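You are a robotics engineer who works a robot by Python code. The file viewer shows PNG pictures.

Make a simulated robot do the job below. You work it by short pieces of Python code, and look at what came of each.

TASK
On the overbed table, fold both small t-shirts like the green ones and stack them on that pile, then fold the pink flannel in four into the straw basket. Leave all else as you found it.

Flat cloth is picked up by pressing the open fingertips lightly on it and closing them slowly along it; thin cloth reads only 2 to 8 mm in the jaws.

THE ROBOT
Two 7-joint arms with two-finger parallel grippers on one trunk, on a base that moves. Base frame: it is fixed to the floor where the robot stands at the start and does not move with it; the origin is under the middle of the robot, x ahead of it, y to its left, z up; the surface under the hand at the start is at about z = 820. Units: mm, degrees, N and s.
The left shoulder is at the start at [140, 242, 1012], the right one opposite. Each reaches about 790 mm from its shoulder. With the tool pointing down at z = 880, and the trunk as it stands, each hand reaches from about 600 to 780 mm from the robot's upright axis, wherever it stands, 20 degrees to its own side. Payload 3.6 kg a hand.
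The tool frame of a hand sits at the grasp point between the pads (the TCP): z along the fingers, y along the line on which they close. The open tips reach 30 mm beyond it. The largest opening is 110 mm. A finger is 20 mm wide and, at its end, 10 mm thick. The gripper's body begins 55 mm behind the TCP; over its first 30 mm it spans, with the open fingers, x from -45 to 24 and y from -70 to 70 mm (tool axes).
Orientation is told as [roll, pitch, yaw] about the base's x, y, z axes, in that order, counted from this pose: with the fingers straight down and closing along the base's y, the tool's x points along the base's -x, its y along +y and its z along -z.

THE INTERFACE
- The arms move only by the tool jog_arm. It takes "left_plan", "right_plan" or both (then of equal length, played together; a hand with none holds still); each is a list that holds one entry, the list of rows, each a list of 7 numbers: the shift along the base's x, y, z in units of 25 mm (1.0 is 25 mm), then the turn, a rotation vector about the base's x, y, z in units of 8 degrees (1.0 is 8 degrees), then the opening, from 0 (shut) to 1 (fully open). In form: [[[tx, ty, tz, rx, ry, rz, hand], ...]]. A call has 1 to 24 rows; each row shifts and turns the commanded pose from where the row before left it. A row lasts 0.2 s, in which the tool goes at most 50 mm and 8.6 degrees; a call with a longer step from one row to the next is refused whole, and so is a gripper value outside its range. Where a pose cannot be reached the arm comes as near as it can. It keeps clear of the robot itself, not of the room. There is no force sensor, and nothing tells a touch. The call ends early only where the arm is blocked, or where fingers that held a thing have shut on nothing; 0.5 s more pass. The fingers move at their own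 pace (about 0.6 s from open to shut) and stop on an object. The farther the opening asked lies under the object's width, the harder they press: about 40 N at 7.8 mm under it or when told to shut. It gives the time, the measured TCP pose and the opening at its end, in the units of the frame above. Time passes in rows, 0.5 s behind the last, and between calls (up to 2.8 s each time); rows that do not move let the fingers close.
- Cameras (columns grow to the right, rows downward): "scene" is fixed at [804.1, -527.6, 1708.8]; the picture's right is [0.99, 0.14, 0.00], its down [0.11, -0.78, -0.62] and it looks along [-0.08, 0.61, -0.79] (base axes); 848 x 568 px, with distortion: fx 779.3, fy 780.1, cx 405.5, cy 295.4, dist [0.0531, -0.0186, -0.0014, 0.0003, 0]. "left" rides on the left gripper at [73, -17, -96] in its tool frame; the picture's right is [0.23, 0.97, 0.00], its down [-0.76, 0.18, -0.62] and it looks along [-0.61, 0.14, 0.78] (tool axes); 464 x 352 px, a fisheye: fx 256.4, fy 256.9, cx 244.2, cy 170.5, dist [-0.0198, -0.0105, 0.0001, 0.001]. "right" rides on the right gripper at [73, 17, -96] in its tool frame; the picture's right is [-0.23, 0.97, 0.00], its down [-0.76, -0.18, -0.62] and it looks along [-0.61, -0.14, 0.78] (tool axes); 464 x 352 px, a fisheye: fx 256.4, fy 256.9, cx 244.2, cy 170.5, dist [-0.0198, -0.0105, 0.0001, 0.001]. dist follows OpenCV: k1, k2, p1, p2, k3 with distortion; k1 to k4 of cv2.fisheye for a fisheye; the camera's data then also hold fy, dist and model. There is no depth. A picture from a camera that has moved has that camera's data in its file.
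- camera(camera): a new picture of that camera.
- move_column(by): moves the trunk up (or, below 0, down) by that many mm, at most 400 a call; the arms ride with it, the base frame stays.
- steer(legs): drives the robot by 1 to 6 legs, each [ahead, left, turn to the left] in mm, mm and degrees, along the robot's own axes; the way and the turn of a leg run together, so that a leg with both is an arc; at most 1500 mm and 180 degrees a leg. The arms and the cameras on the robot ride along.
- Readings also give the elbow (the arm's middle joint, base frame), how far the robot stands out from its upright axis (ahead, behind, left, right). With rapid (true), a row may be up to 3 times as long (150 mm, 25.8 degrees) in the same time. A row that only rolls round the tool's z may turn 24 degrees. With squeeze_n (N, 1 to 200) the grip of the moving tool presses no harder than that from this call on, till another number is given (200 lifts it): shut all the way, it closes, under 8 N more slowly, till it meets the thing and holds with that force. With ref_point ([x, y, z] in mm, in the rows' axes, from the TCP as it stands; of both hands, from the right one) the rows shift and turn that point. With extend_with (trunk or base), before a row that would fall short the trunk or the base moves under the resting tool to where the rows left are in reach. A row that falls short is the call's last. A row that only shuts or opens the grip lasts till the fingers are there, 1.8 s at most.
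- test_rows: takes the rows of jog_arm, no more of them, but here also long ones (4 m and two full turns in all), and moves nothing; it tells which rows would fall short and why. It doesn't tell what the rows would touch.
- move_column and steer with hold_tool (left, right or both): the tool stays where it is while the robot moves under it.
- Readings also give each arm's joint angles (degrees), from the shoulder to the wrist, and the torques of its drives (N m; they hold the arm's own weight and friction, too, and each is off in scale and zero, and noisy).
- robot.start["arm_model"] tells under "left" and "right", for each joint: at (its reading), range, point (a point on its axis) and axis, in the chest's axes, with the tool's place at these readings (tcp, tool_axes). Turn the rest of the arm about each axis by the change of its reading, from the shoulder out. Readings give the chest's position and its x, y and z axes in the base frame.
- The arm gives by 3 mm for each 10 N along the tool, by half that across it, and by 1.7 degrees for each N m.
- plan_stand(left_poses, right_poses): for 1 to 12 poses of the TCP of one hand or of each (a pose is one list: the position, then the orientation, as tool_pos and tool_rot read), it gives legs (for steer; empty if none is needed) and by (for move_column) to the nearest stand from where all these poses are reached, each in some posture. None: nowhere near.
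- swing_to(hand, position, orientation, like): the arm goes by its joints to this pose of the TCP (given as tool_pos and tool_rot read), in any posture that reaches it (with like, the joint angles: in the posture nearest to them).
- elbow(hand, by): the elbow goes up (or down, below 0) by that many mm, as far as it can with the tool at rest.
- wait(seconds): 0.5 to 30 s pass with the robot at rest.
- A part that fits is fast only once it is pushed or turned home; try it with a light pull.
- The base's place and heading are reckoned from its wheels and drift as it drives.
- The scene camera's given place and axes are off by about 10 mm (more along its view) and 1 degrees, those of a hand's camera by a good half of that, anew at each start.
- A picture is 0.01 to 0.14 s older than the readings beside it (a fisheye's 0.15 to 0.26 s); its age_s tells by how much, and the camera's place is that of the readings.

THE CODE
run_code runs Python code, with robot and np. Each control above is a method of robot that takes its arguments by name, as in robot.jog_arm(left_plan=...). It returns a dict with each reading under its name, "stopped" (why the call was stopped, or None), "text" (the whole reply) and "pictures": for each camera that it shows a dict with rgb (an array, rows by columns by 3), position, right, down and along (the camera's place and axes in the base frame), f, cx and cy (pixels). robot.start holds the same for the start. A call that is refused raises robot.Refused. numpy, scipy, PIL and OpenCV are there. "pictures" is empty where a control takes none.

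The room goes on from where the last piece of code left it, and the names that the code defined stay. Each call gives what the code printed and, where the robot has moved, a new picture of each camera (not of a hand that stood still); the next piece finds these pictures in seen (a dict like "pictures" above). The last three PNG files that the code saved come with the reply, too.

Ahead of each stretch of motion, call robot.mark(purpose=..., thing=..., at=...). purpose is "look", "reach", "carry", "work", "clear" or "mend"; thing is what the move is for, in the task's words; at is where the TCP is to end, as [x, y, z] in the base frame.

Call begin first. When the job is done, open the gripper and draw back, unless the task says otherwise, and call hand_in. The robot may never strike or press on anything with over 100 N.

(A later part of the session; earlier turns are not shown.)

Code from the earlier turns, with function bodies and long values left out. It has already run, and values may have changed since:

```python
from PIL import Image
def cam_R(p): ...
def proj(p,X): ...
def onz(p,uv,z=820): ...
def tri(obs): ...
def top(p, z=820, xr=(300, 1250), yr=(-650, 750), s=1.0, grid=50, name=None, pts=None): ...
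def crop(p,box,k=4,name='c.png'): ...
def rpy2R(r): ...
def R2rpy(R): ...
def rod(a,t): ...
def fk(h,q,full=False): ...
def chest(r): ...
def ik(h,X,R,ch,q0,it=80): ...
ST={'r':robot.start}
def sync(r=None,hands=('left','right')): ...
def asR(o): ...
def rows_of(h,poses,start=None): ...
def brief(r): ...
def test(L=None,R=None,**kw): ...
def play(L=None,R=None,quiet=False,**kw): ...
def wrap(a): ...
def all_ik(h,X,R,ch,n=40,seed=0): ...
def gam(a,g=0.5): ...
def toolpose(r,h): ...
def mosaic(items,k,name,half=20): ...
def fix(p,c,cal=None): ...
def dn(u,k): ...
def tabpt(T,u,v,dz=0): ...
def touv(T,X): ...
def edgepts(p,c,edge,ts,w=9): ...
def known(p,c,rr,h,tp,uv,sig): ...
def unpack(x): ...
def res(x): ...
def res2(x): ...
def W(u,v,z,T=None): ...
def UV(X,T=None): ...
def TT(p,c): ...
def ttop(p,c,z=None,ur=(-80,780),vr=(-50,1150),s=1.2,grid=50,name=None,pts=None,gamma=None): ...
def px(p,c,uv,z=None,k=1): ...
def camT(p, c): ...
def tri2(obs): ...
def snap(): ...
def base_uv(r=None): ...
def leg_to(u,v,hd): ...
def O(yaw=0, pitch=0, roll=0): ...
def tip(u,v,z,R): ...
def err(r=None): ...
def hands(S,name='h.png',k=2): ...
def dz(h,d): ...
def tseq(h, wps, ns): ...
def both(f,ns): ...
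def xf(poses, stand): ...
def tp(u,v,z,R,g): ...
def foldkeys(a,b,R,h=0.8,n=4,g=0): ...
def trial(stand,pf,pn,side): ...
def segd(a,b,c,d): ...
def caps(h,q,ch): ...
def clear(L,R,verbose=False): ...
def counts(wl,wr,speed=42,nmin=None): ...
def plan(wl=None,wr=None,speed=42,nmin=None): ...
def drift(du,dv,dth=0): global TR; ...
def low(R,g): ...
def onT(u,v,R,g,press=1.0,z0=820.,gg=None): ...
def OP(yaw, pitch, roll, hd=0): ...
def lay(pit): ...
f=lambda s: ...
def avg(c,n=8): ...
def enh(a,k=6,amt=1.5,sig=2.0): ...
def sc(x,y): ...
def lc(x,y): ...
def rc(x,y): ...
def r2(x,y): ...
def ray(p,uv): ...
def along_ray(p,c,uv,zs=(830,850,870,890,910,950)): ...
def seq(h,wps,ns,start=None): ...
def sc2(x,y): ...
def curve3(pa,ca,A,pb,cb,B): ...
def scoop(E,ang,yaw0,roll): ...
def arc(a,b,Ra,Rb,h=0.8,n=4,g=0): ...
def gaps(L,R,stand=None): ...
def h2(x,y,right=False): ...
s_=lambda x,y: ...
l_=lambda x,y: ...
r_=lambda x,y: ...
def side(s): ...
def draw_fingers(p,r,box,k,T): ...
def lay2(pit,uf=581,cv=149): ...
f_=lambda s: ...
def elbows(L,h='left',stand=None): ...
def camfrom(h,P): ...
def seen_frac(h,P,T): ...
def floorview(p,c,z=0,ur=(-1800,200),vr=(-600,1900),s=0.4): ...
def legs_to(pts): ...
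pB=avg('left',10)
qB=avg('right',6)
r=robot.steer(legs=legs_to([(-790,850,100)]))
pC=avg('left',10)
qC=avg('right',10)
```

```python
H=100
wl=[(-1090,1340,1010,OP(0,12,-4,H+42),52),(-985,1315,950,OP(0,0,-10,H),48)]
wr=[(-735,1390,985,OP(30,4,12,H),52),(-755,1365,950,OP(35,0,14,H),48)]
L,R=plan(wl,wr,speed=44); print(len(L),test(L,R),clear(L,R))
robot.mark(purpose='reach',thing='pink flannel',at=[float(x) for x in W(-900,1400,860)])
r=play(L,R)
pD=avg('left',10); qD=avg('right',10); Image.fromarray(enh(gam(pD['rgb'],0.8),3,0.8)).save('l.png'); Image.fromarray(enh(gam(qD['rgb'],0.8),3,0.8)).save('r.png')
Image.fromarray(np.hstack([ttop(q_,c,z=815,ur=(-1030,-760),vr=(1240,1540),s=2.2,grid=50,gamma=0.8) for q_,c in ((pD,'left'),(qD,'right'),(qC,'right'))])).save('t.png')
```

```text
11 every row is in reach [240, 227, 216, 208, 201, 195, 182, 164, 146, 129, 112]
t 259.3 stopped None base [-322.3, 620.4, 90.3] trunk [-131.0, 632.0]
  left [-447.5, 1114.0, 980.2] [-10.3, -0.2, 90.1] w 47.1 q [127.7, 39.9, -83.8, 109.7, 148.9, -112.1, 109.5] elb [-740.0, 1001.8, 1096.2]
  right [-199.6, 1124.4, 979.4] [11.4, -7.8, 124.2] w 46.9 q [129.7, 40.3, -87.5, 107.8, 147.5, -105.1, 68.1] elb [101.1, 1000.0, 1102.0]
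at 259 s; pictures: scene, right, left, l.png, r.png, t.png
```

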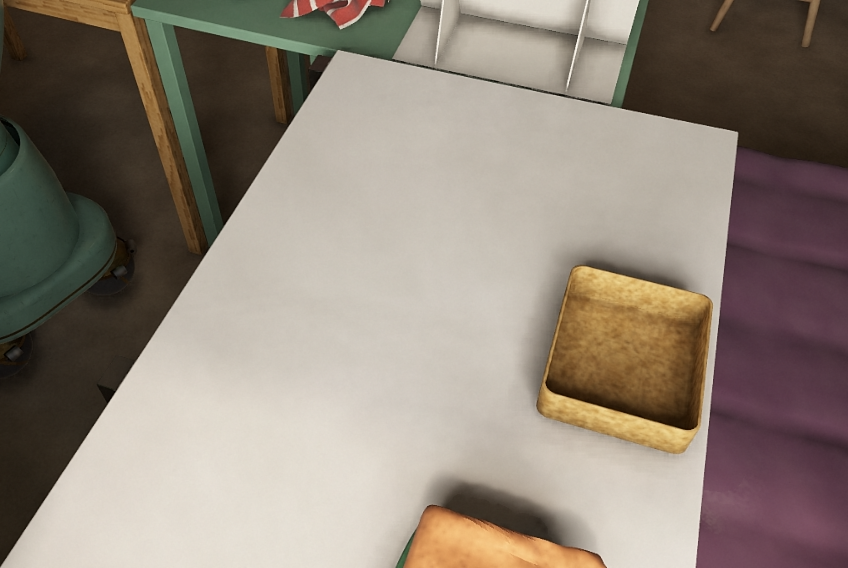

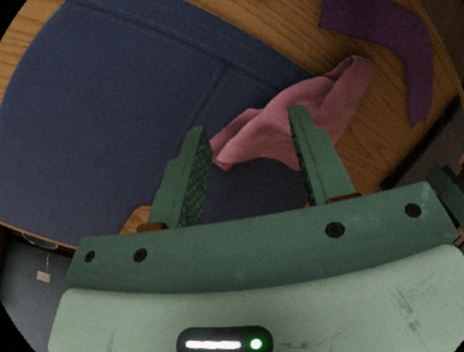

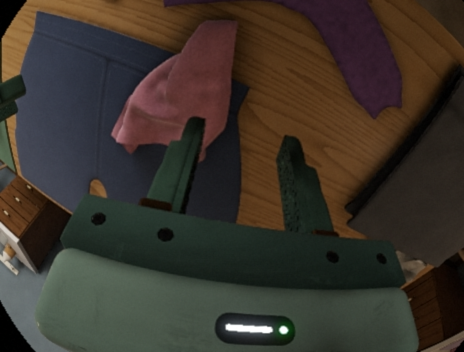

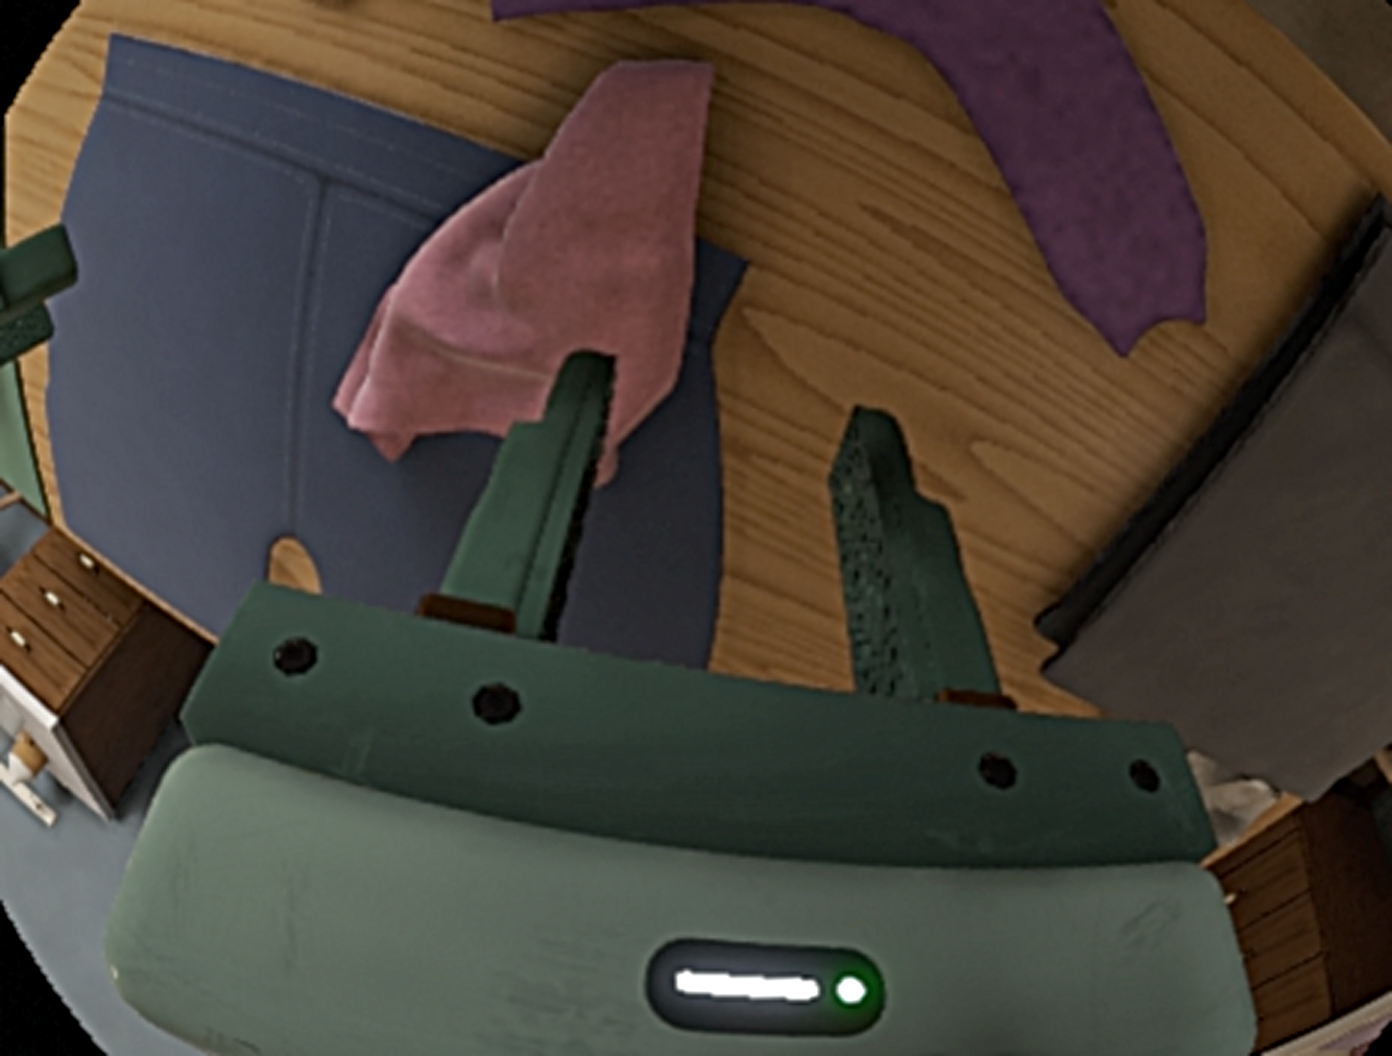

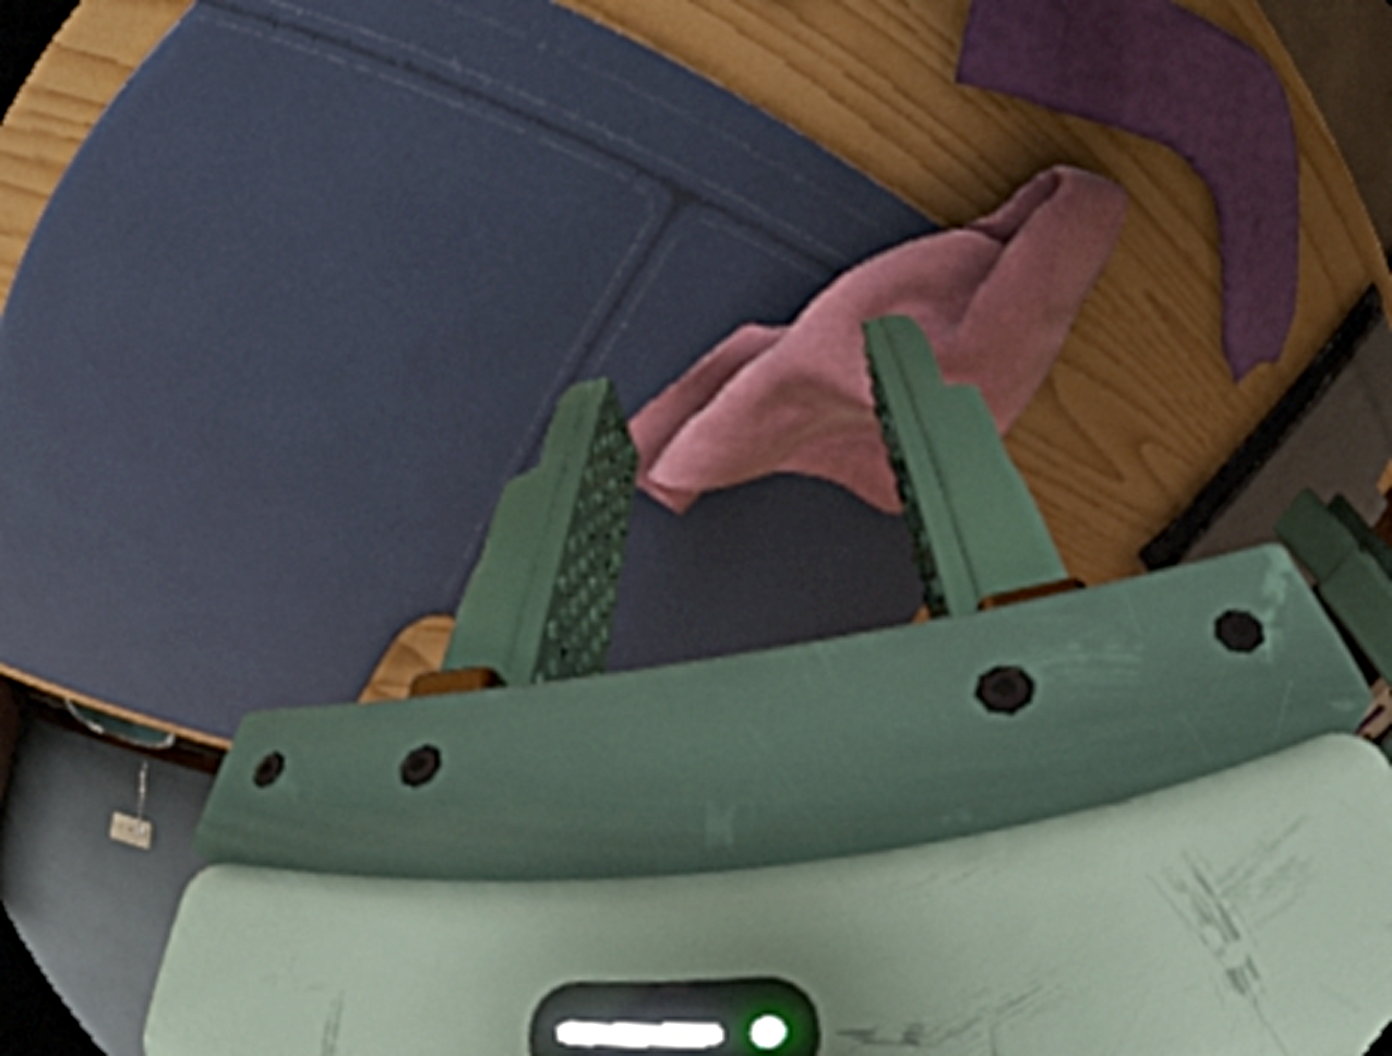

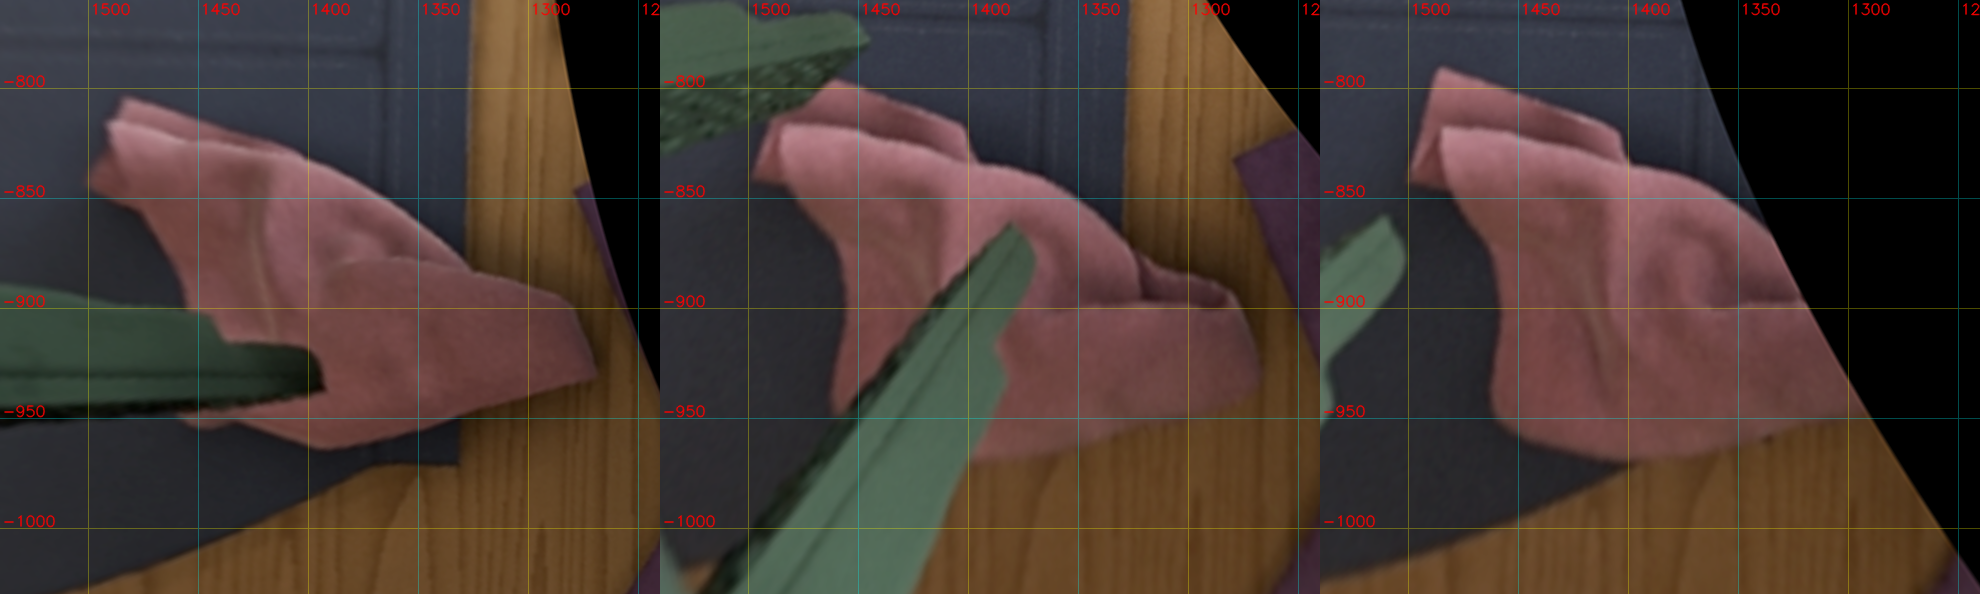

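```python
Image.fromarray(enh(gam(pD['rgb'][10:175,100:250],0.7),8,1.5)).save('l.png'); Image.fromarray(enh(gam(qD['rgb'][45:180,200:385],0.7),8,1.5)).save('r.png'); Image.fromarray(enh(gam(qC['rgb'][0:110,250:410],0.7),8,1.5)).save('c.png')
T3=lambda a,b,c=None: tri2([(pD,'left',r2(*a)),(qD,'right',r2(*b))]+([(qC,'right',r2(*c))] if c else []))
print('seam T',T3((324,181),(686,198),(808,2)))
print('sock cuff',T3((495,18),(957,82)))
print('sock toe',T3((1125,355),(1240,381),(1365,138)))
print('fl far corner low',tri2([(pD,'left',r2(333,403)),(qC,'right',r2(775,246))]))
print('fl far 2',T3((392,462),(684,513),(864,293)))
print('fl far top',T3((350,424),(647,482),(832,258)))
print('near top',T3((618,62),(1058,167)))
print('near left',T3((712,63),(1126,192)))
```

```text
seam T (array([-774.3, 1373.5,  801.6]), [0.6, 3.2, 2.6])
sock cuff (array([-840.4, 1279.2,  802.9]), [1.1, 1.1])
sock toe (array([-1115.8,  1293.8,   810.6]), [0.7, 1.6, 1.0])
fl far corner low (array([-796.4, 1492.2,  802.3]), [1.1, 1.1])
fl far 2 (array([-843.6, 1500.9,  813. ]), [1.4, 1.8, 0.9])
fl far top (array([-817.9, 1485.5,  817.2]), [1.6, 1.0, 1.3])
near top (array([-897.6, 1280.3,  810.9]), [0.6, 0.6])
near left (array([-931. , 1267.8,  817.3]), [0.3, 0.3])
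at 259 s; pictures: l.png, r.png, c.png
```

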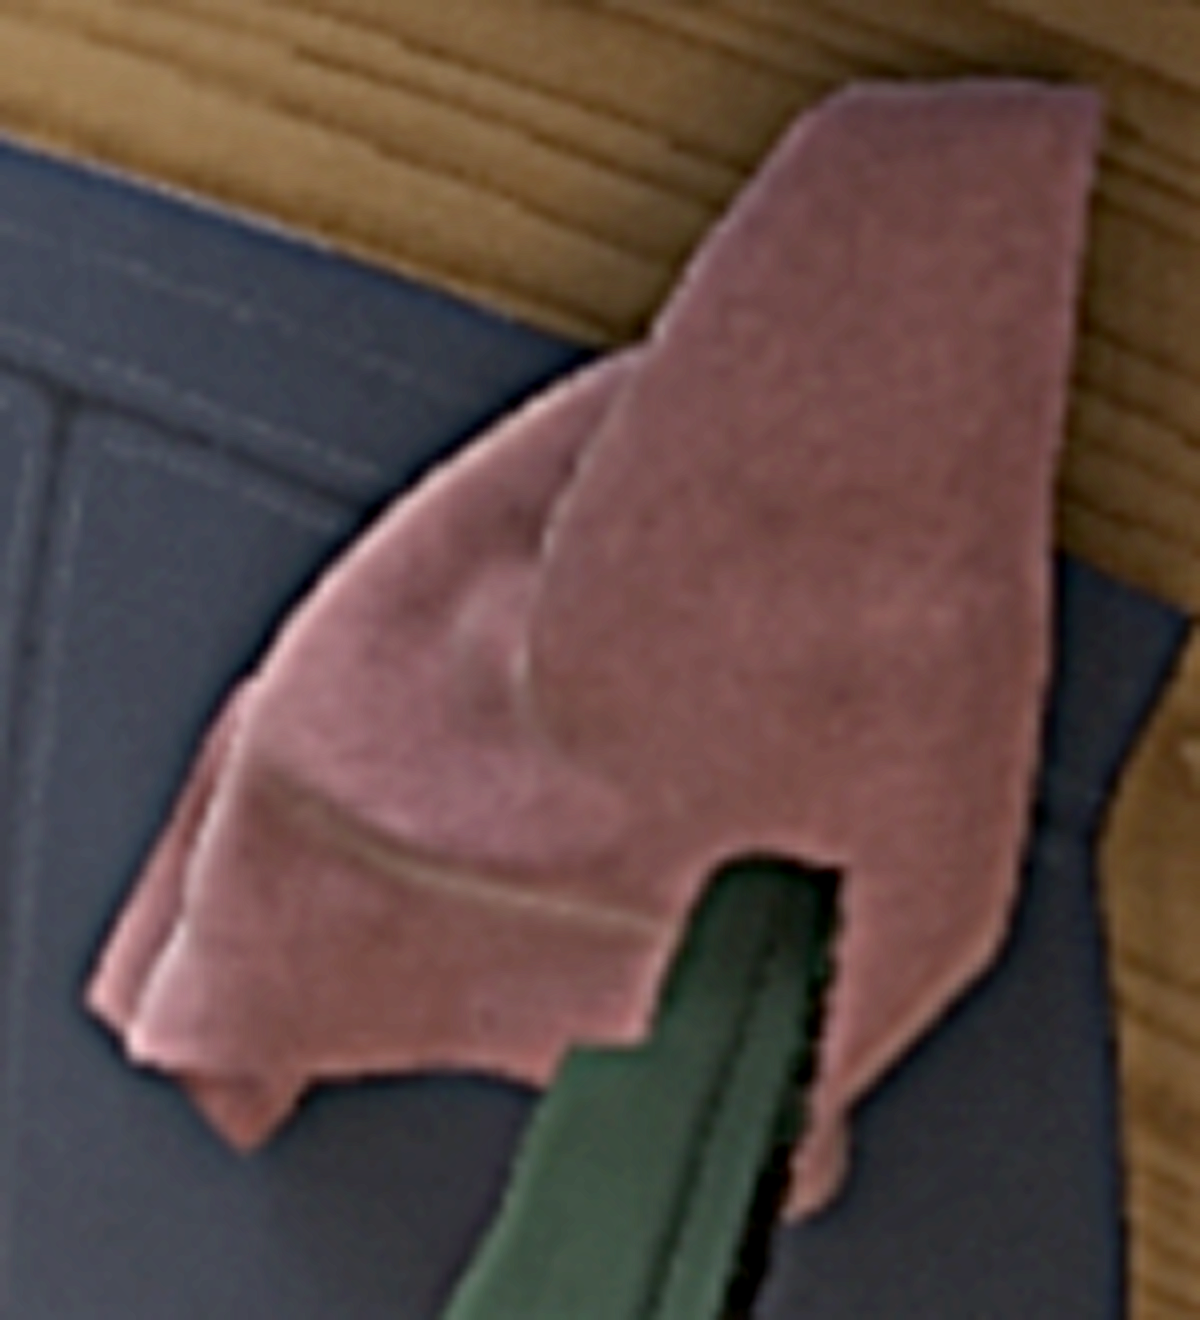

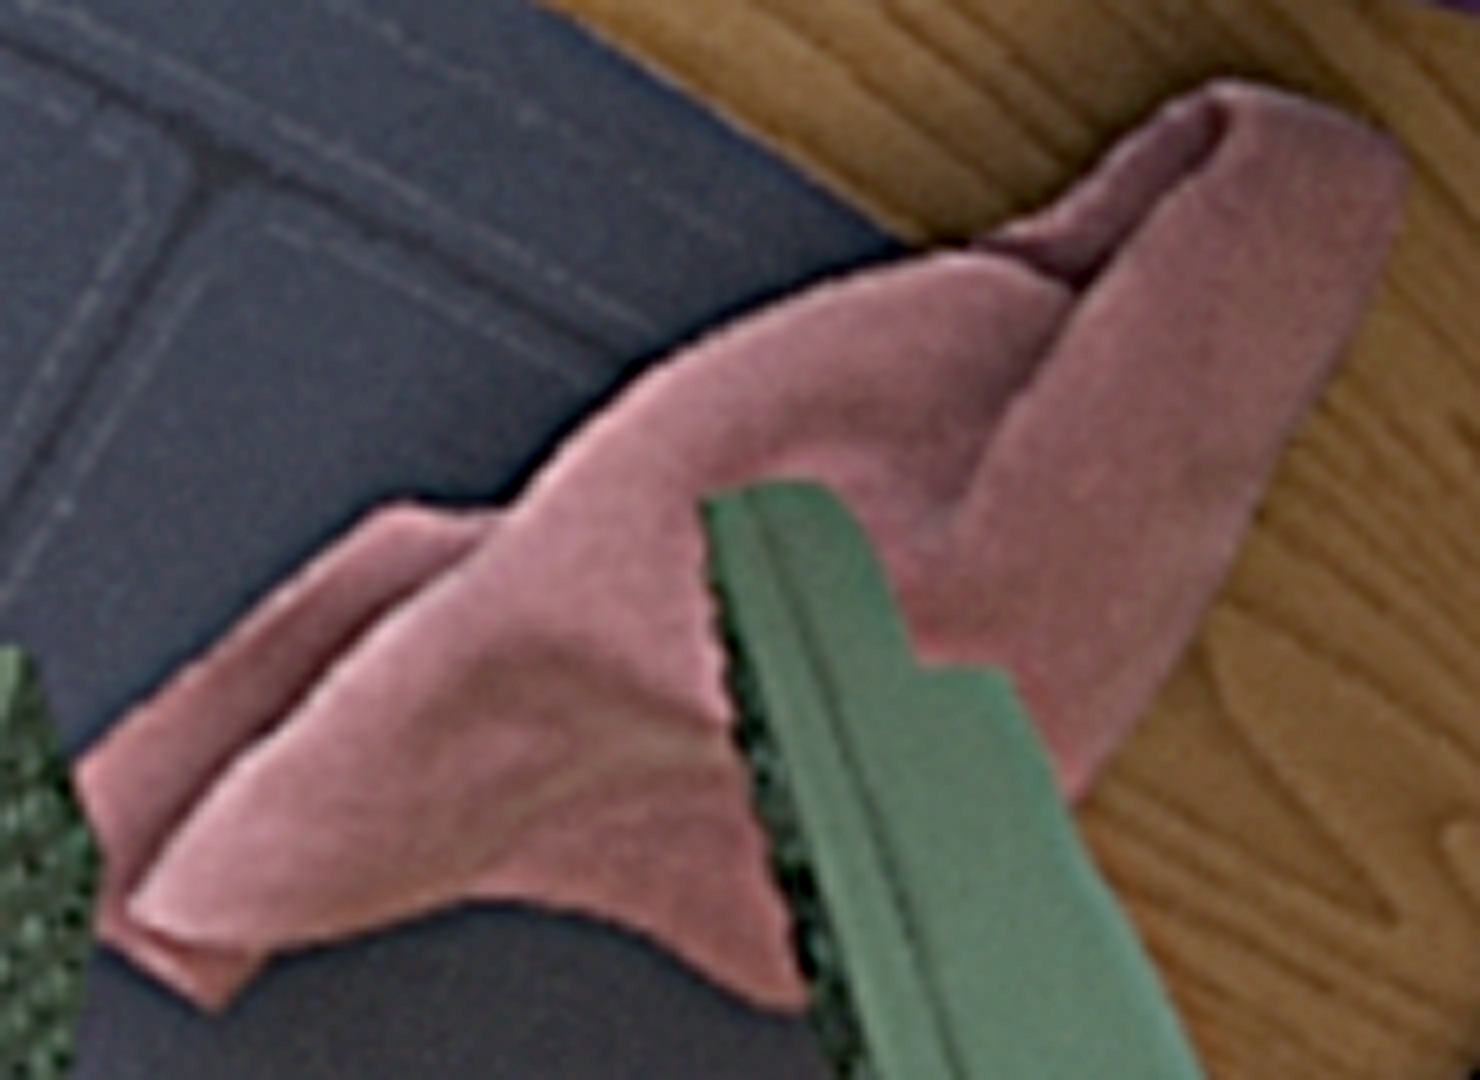

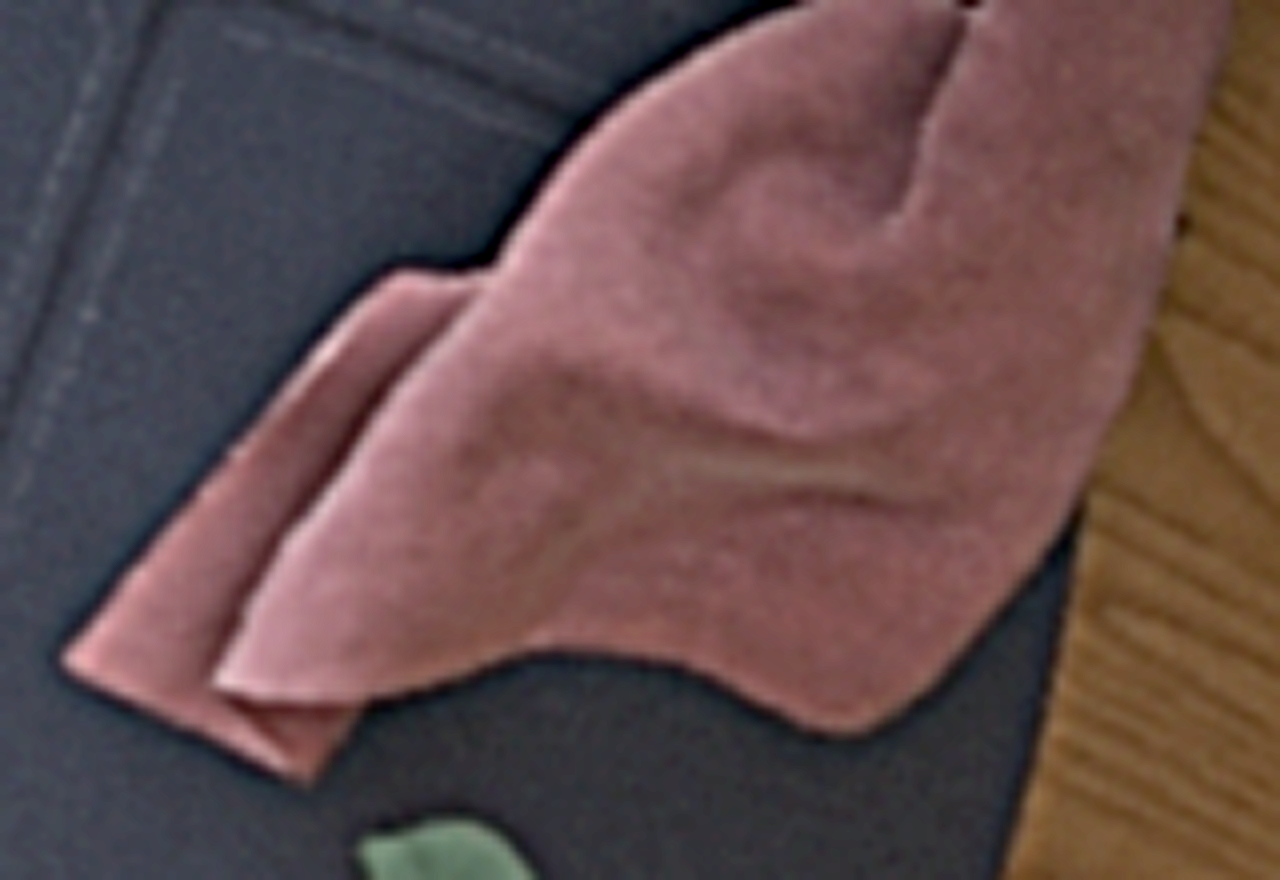

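```python
Rg=OP(0,3,0,79); n=np.array([0.98,-0.19]); E=np.array([-821.,1470])
c0=E-n*25+n*20; c1=E-n*25+n*5
wr=[(-795,1440,895,OP(18,3,8,82),44),(*c0,845,Rg,40),(*c0,809.5,Rg,40),(*c1,809.5,Rg,0),(*c1,810,Rg,0),(c1[0],c1[1]-6,862,OP(0,4,2,82),0)]
wl=[(-1000,1330,950,OP(-8,0,-12,H),48),(-1020,1345,950,OP(-20,0,-15,H),48),(-1024,1348,950,OP(-24,0,-16,H),48),(-1024,1348,950,OP(-24,0,-16,H),48),(-1024,1348,950,OP(-24,0,-16,H),48),(-1024,1348,950,OP(-24,0,-16,H),48)]
L,R=plan(None,wr,speed=40,nmin=[3,2,2,5,1,3]); print(len(R),test(None,R),clear(None,R))
```

```text
19 every row is in reach [101, 93, 89, 89, 94, 100, 93, 90, 93, 97, 95, 94, 92, 91, 89, 89, 85, 82, 73]
at 259 s; pictures: scene
```

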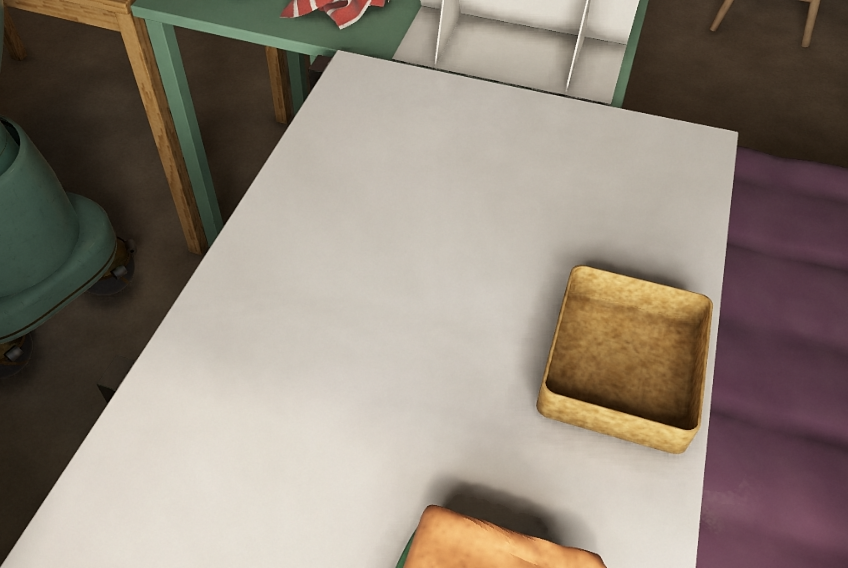

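```python
import inspect
print(np.round(np.array(R),2))
print(brief(ST['r']))
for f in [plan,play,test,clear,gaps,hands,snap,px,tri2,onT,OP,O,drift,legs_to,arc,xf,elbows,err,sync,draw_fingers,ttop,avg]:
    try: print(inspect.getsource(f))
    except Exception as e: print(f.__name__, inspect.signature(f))
```

```text
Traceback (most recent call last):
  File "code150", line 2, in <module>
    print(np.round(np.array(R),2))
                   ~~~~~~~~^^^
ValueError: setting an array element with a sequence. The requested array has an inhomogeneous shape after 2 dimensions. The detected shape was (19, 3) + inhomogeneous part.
at 259 s; pictures: none, as the robot has not moved
```

```python
import inspect
for p_ in R: print(np.round(p_[0],1), np.round(UV(p_[0]),1), round(p_[2],1))
print(brief(ST['r']))
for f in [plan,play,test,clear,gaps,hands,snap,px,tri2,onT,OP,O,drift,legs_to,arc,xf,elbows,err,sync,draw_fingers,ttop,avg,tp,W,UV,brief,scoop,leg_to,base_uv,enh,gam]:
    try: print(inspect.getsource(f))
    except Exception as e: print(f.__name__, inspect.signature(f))
```

```text
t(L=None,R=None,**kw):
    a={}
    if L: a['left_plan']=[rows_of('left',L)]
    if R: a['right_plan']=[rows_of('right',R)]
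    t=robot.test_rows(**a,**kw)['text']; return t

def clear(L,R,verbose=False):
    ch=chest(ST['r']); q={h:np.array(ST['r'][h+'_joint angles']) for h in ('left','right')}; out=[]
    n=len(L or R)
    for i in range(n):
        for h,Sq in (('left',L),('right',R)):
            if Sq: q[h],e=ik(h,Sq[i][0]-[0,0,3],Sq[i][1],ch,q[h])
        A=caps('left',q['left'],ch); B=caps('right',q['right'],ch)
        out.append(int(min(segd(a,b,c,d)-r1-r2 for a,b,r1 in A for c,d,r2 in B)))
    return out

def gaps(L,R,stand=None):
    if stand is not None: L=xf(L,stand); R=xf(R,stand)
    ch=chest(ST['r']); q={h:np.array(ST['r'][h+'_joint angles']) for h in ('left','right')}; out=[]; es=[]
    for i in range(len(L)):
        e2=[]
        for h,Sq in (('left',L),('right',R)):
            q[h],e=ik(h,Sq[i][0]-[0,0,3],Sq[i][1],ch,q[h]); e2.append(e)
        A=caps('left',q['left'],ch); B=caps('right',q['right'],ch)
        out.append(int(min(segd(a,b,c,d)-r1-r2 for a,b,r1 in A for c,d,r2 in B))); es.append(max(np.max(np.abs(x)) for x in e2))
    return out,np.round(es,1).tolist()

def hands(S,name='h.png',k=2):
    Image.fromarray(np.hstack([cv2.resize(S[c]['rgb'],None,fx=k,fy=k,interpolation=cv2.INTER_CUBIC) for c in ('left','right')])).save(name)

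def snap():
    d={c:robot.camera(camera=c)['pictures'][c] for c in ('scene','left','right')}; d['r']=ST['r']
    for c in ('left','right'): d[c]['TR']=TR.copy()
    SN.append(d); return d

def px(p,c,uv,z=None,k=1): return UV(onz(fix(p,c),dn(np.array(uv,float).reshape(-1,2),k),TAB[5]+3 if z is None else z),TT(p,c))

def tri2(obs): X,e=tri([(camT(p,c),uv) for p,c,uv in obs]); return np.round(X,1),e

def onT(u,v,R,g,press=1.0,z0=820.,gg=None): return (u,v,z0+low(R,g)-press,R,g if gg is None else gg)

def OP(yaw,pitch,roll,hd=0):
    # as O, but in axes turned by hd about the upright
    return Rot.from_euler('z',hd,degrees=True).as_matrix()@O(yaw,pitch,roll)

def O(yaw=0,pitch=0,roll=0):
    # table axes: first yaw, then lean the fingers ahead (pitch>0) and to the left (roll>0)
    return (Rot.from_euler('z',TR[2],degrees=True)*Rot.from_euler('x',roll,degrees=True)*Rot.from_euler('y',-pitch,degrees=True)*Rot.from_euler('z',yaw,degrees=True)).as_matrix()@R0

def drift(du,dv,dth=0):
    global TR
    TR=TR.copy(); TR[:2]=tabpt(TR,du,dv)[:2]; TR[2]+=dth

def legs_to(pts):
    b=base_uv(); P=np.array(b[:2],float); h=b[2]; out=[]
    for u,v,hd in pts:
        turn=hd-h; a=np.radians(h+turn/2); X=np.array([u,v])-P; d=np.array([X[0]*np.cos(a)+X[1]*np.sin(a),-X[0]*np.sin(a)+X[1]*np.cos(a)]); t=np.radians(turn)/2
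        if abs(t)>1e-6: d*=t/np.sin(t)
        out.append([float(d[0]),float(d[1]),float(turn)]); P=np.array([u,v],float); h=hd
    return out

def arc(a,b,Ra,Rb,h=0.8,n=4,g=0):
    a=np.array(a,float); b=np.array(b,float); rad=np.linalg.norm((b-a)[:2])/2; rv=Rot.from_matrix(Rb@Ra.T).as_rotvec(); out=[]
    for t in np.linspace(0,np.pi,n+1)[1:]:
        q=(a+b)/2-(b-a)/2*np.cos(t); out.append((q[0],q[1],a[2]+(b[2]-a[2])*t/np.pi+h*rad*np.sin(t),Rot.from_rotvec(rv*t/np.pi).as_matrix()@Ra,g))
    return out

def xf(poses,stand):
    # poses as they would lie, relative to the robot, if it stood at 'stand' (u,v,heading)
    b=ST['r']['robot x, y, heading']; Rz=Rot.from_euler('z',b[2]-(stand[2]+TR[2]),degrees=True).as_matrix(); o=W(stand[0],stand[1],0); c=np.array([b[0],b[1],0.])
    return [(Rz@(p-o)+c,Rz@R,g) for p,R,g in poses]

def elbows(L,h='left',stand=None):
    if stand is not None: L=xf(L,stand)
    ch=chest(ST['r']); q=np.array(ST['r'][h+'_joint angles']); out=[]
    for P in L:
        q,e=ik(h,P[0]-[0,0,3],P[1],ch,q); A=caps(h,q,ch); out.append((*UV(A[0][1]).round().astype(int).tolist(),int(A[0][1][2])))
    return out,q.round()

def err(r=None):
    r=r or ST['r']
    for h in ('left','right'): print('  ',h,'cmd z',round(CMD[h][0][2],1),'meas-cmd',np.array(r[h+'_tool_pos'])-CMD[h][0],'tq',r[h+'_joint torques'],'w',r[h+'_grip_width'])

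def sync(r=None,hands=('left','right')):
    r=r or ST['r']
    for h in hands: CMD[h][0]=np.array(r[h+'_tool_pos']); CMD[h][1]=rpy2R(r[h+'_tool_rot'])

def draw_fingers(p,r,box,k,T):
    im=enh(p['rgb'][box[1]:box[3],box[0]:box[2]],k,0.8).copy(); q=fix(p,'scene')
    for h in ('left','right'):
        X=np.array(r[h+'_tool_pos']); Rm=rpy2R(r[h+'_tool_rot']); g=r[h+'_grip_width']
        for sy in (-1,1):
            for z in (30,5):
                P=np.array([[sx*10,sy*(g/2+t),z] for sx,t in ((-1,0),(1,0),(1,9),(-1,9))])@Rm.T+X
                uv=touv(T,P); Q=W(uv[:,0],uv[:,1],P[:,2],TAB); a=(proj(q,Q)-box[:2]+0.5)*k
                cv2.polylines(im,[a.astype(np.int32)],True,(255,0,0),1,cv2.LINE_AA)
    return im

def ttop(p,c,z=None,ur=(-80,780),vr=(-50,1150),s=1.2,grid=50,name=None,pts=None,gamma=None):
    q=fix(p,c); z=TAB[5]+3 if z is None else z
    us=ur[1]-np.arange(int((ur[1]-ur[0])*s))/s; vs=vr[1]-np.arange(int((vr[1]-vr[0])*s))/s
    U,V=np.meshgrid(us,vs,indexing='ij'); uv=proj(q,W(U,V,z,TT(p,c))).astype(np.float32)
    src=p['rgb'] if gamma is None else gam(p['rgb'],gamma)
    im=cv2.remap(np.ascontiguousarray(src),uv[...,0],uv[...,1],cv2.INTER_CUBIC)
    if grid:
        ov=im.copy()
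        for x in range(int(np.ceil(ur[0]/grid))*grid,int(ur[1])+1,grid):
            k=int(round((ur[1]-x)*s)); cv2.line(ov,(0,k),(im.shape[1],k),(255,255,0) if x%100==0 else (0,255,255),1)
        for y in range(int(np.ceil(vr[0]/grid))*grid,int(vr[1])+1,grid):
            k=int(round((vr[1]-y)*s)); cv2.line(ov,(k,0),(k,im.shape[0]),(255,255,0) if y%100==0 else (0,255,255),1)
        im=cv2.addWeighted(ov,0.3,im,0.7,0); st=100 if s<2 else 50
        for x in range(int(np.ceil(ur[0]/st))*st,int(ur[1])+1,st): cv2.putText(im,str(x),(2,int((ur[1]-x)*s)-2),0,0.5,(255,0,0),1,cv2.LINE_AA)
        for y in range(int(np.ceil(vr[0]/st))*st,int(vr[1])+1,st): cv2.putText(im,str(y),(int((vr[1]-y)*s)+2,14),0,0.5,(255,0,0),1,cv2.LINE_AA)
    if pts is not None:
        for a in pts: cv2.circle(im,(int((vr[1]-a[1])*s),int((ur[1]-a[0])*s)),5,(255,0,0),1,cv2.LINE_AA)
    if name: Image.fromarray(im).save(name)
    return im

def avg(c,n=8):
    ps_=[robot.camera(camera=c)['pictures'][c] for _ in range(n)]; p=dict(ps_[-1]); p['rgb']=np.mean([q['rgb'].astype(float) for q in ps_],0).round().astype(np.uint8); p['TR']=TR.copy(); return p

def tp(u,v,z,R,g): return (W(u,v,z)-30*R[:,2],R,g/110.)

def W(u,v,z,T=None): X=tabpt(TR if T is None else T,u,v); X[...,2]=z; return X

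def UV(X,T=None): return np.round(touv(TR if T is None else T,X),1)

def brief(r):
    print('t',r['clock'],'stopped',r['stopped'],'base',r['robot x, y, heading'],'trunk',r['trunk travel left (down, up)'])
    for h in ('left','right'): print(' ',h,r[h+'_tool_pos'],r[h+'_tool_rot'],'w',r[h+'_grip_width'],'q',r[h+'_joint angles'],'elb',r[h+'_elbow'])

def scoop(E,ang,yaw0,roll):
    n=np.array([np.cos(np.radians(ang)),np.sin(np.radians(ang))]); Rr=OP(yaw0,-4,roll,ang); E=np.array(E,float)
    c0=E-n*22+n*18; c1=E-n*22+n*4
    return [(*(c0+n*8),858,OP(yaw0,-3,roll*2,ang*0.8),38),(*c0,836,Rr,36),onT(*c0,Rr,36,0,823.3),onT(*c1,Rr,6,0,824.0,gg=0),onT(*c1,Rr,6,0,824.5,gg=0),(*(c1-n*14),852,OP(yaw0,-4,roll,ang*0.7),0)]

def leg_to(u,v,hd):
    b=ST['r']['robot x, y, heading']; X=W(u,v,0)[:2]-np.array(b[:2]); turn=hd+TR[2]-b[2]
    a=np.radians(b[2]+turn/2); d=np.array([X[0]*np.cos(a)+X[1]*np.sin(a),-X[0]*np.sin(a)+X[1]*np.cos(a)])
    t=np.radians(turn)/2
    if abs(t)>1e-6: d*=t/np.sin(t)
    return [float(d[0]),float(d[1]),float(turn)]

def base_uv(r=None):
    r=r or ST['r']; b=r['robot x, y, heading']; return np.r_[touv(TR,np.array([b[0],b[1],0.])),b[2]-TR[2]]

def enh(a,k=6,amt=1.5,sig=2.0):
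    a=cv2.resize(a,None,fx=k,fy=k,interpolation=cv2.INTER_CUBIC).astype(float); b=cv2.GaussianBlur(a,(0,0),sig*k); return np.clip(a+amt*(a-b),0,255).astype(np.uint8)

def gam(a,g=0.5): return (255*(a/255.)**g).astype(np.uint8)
at 259 s; pictures: none, as the robot has not moved
```

```python
for p_ in R: print(np.round(UV(p_[0]+30*p_[1][:,2]),1), np.round((p_[0]+30*p_[1][:,2])[2],1), round(p_[2]*110,1))
brief(ST['r'])
S=snap(); hands(S,'h.png')
```

```text
[-763. 1380.] 939.0 47.2
[-771. 1395.] 928.0 46.4
[-779. 1410.] 917.0 45.6
[-787. 1425.] 906.0 44.8
[-795. 1440.] 895.0 44.0
[-805.3 1450.3] 878.3 42.7
[-815.6 1460.6] 861.7 41.3
[-825.9 1470.9] 845.0 40.0
[-825.9 1470.9] 827.2 40.0
[-825.9 1470.9] 809.5 40.0
[-828.8 1471.5] 809.5 32.0
[-831.8 1472.1] 809.5 24.0
[-834.7 1472.7] 809.5 16.0
[-837.7 1473.2] 809.5 8.0
[-840.6 1473.8] 809.5 0.0
[-840.6 1473.8] 810.0 0.0
[-840.6 1471.8] 827.3 0.0
[-840.6 1469.8] 844.7 0.0
[-840.6 1467.8] 862.0 0.0
t 259.3 stopped None base [-322.3, 620.4, 90.3] trunk [-131.0, 632.0]
  left [-447.5, 1114.0, 980.2] [-10.3, -0.2, 90.1] w 47.1 q [127.7, 39.9, -83.8, 109.7, 148.9, -112.1, 109.5] elb [-740.0, 1001.8, 1096.2]
  right [-199.6, 1124.4, 979.4] [11.4, -7.8, 124.2] w 46.9 q [129.7, 40.3, -87.5, 107.8, 147.5, -105.1, 68.1] elb [101.1, 1000.0, 1102.0]
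at 259 s; pictures: h.png
```

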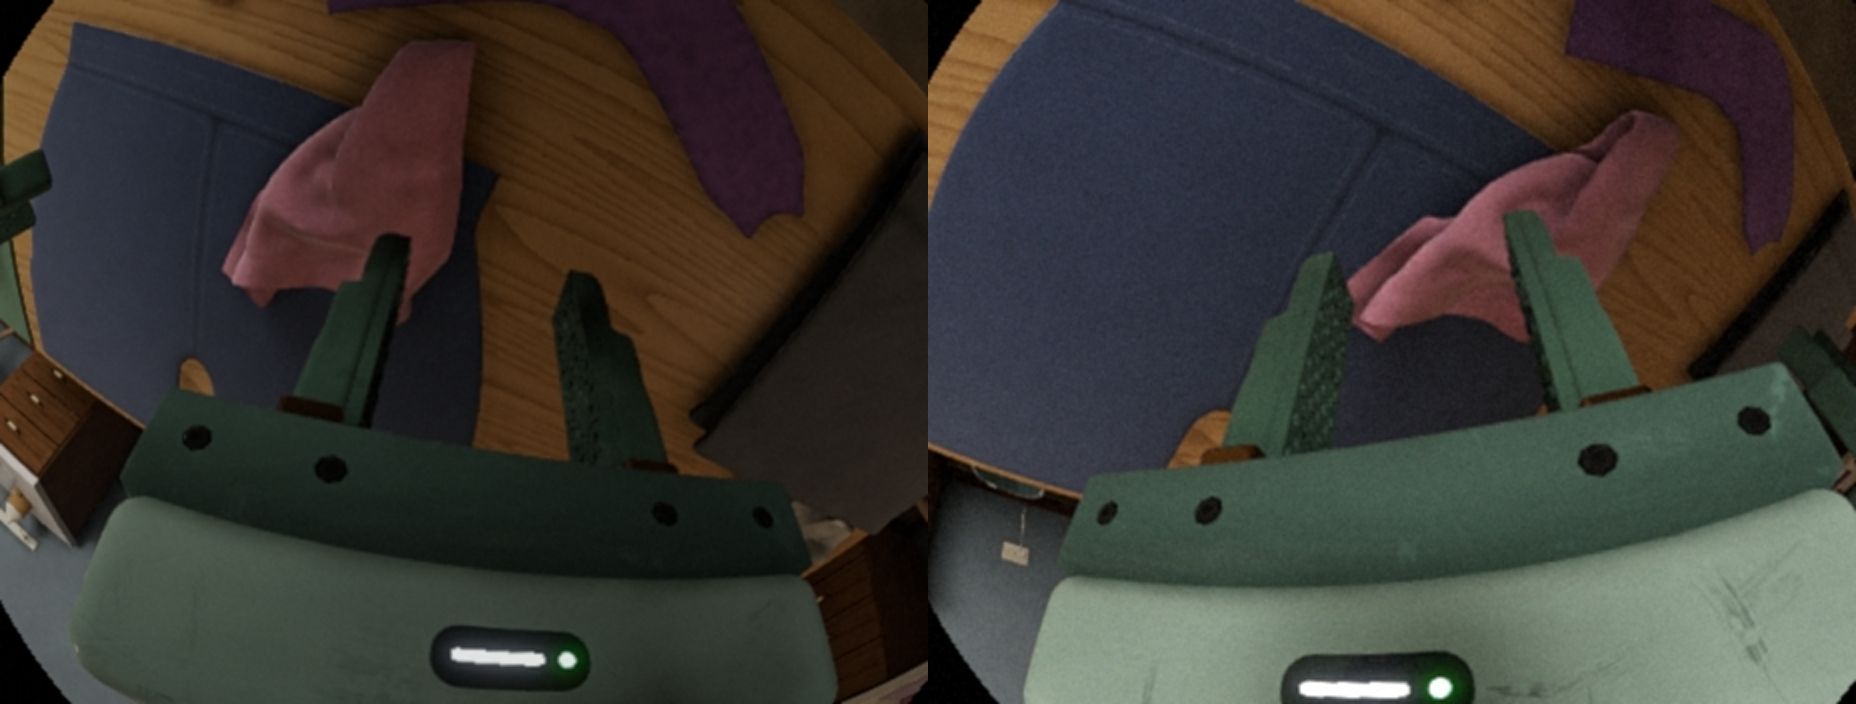

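```python
RP=list(R)
robot.mark(purpose='reach',thing='pink flannel',at=[float(x) for x in RP[14][0]])
r=play(None,RP[:8]); S=snap(); hands(S,'h.png')
pR=avg('right',4); Image.fromarray(enh(gam(pR['rgb'],0.7),3,0.8)).save('r.png')
```

```text
t 261.4 stopped None base [-322.3, 620.4, 90.3] trunk [-131.0, 632.0]
  left [-447.5, 1114.1, 980.4] [-10.3, -0.2, 90.2] w 47.1 q [127.7, 39.9, -83.8, 109.7, 148.9, -112.1, 109.6] elb [-740.0, 1001.8, 1096.2]
  right [-259.0, 1239.2, 875.1] [-0.1, -3.0, 69.4] w 40.9 q [126.4, 13.8, -107.1, 76.4, 135.7, -97.5, 109.7] elb [-32.1, 1057.9, 1094.0]
at 261 s; pictures: scene, right, h.png, r.png
```

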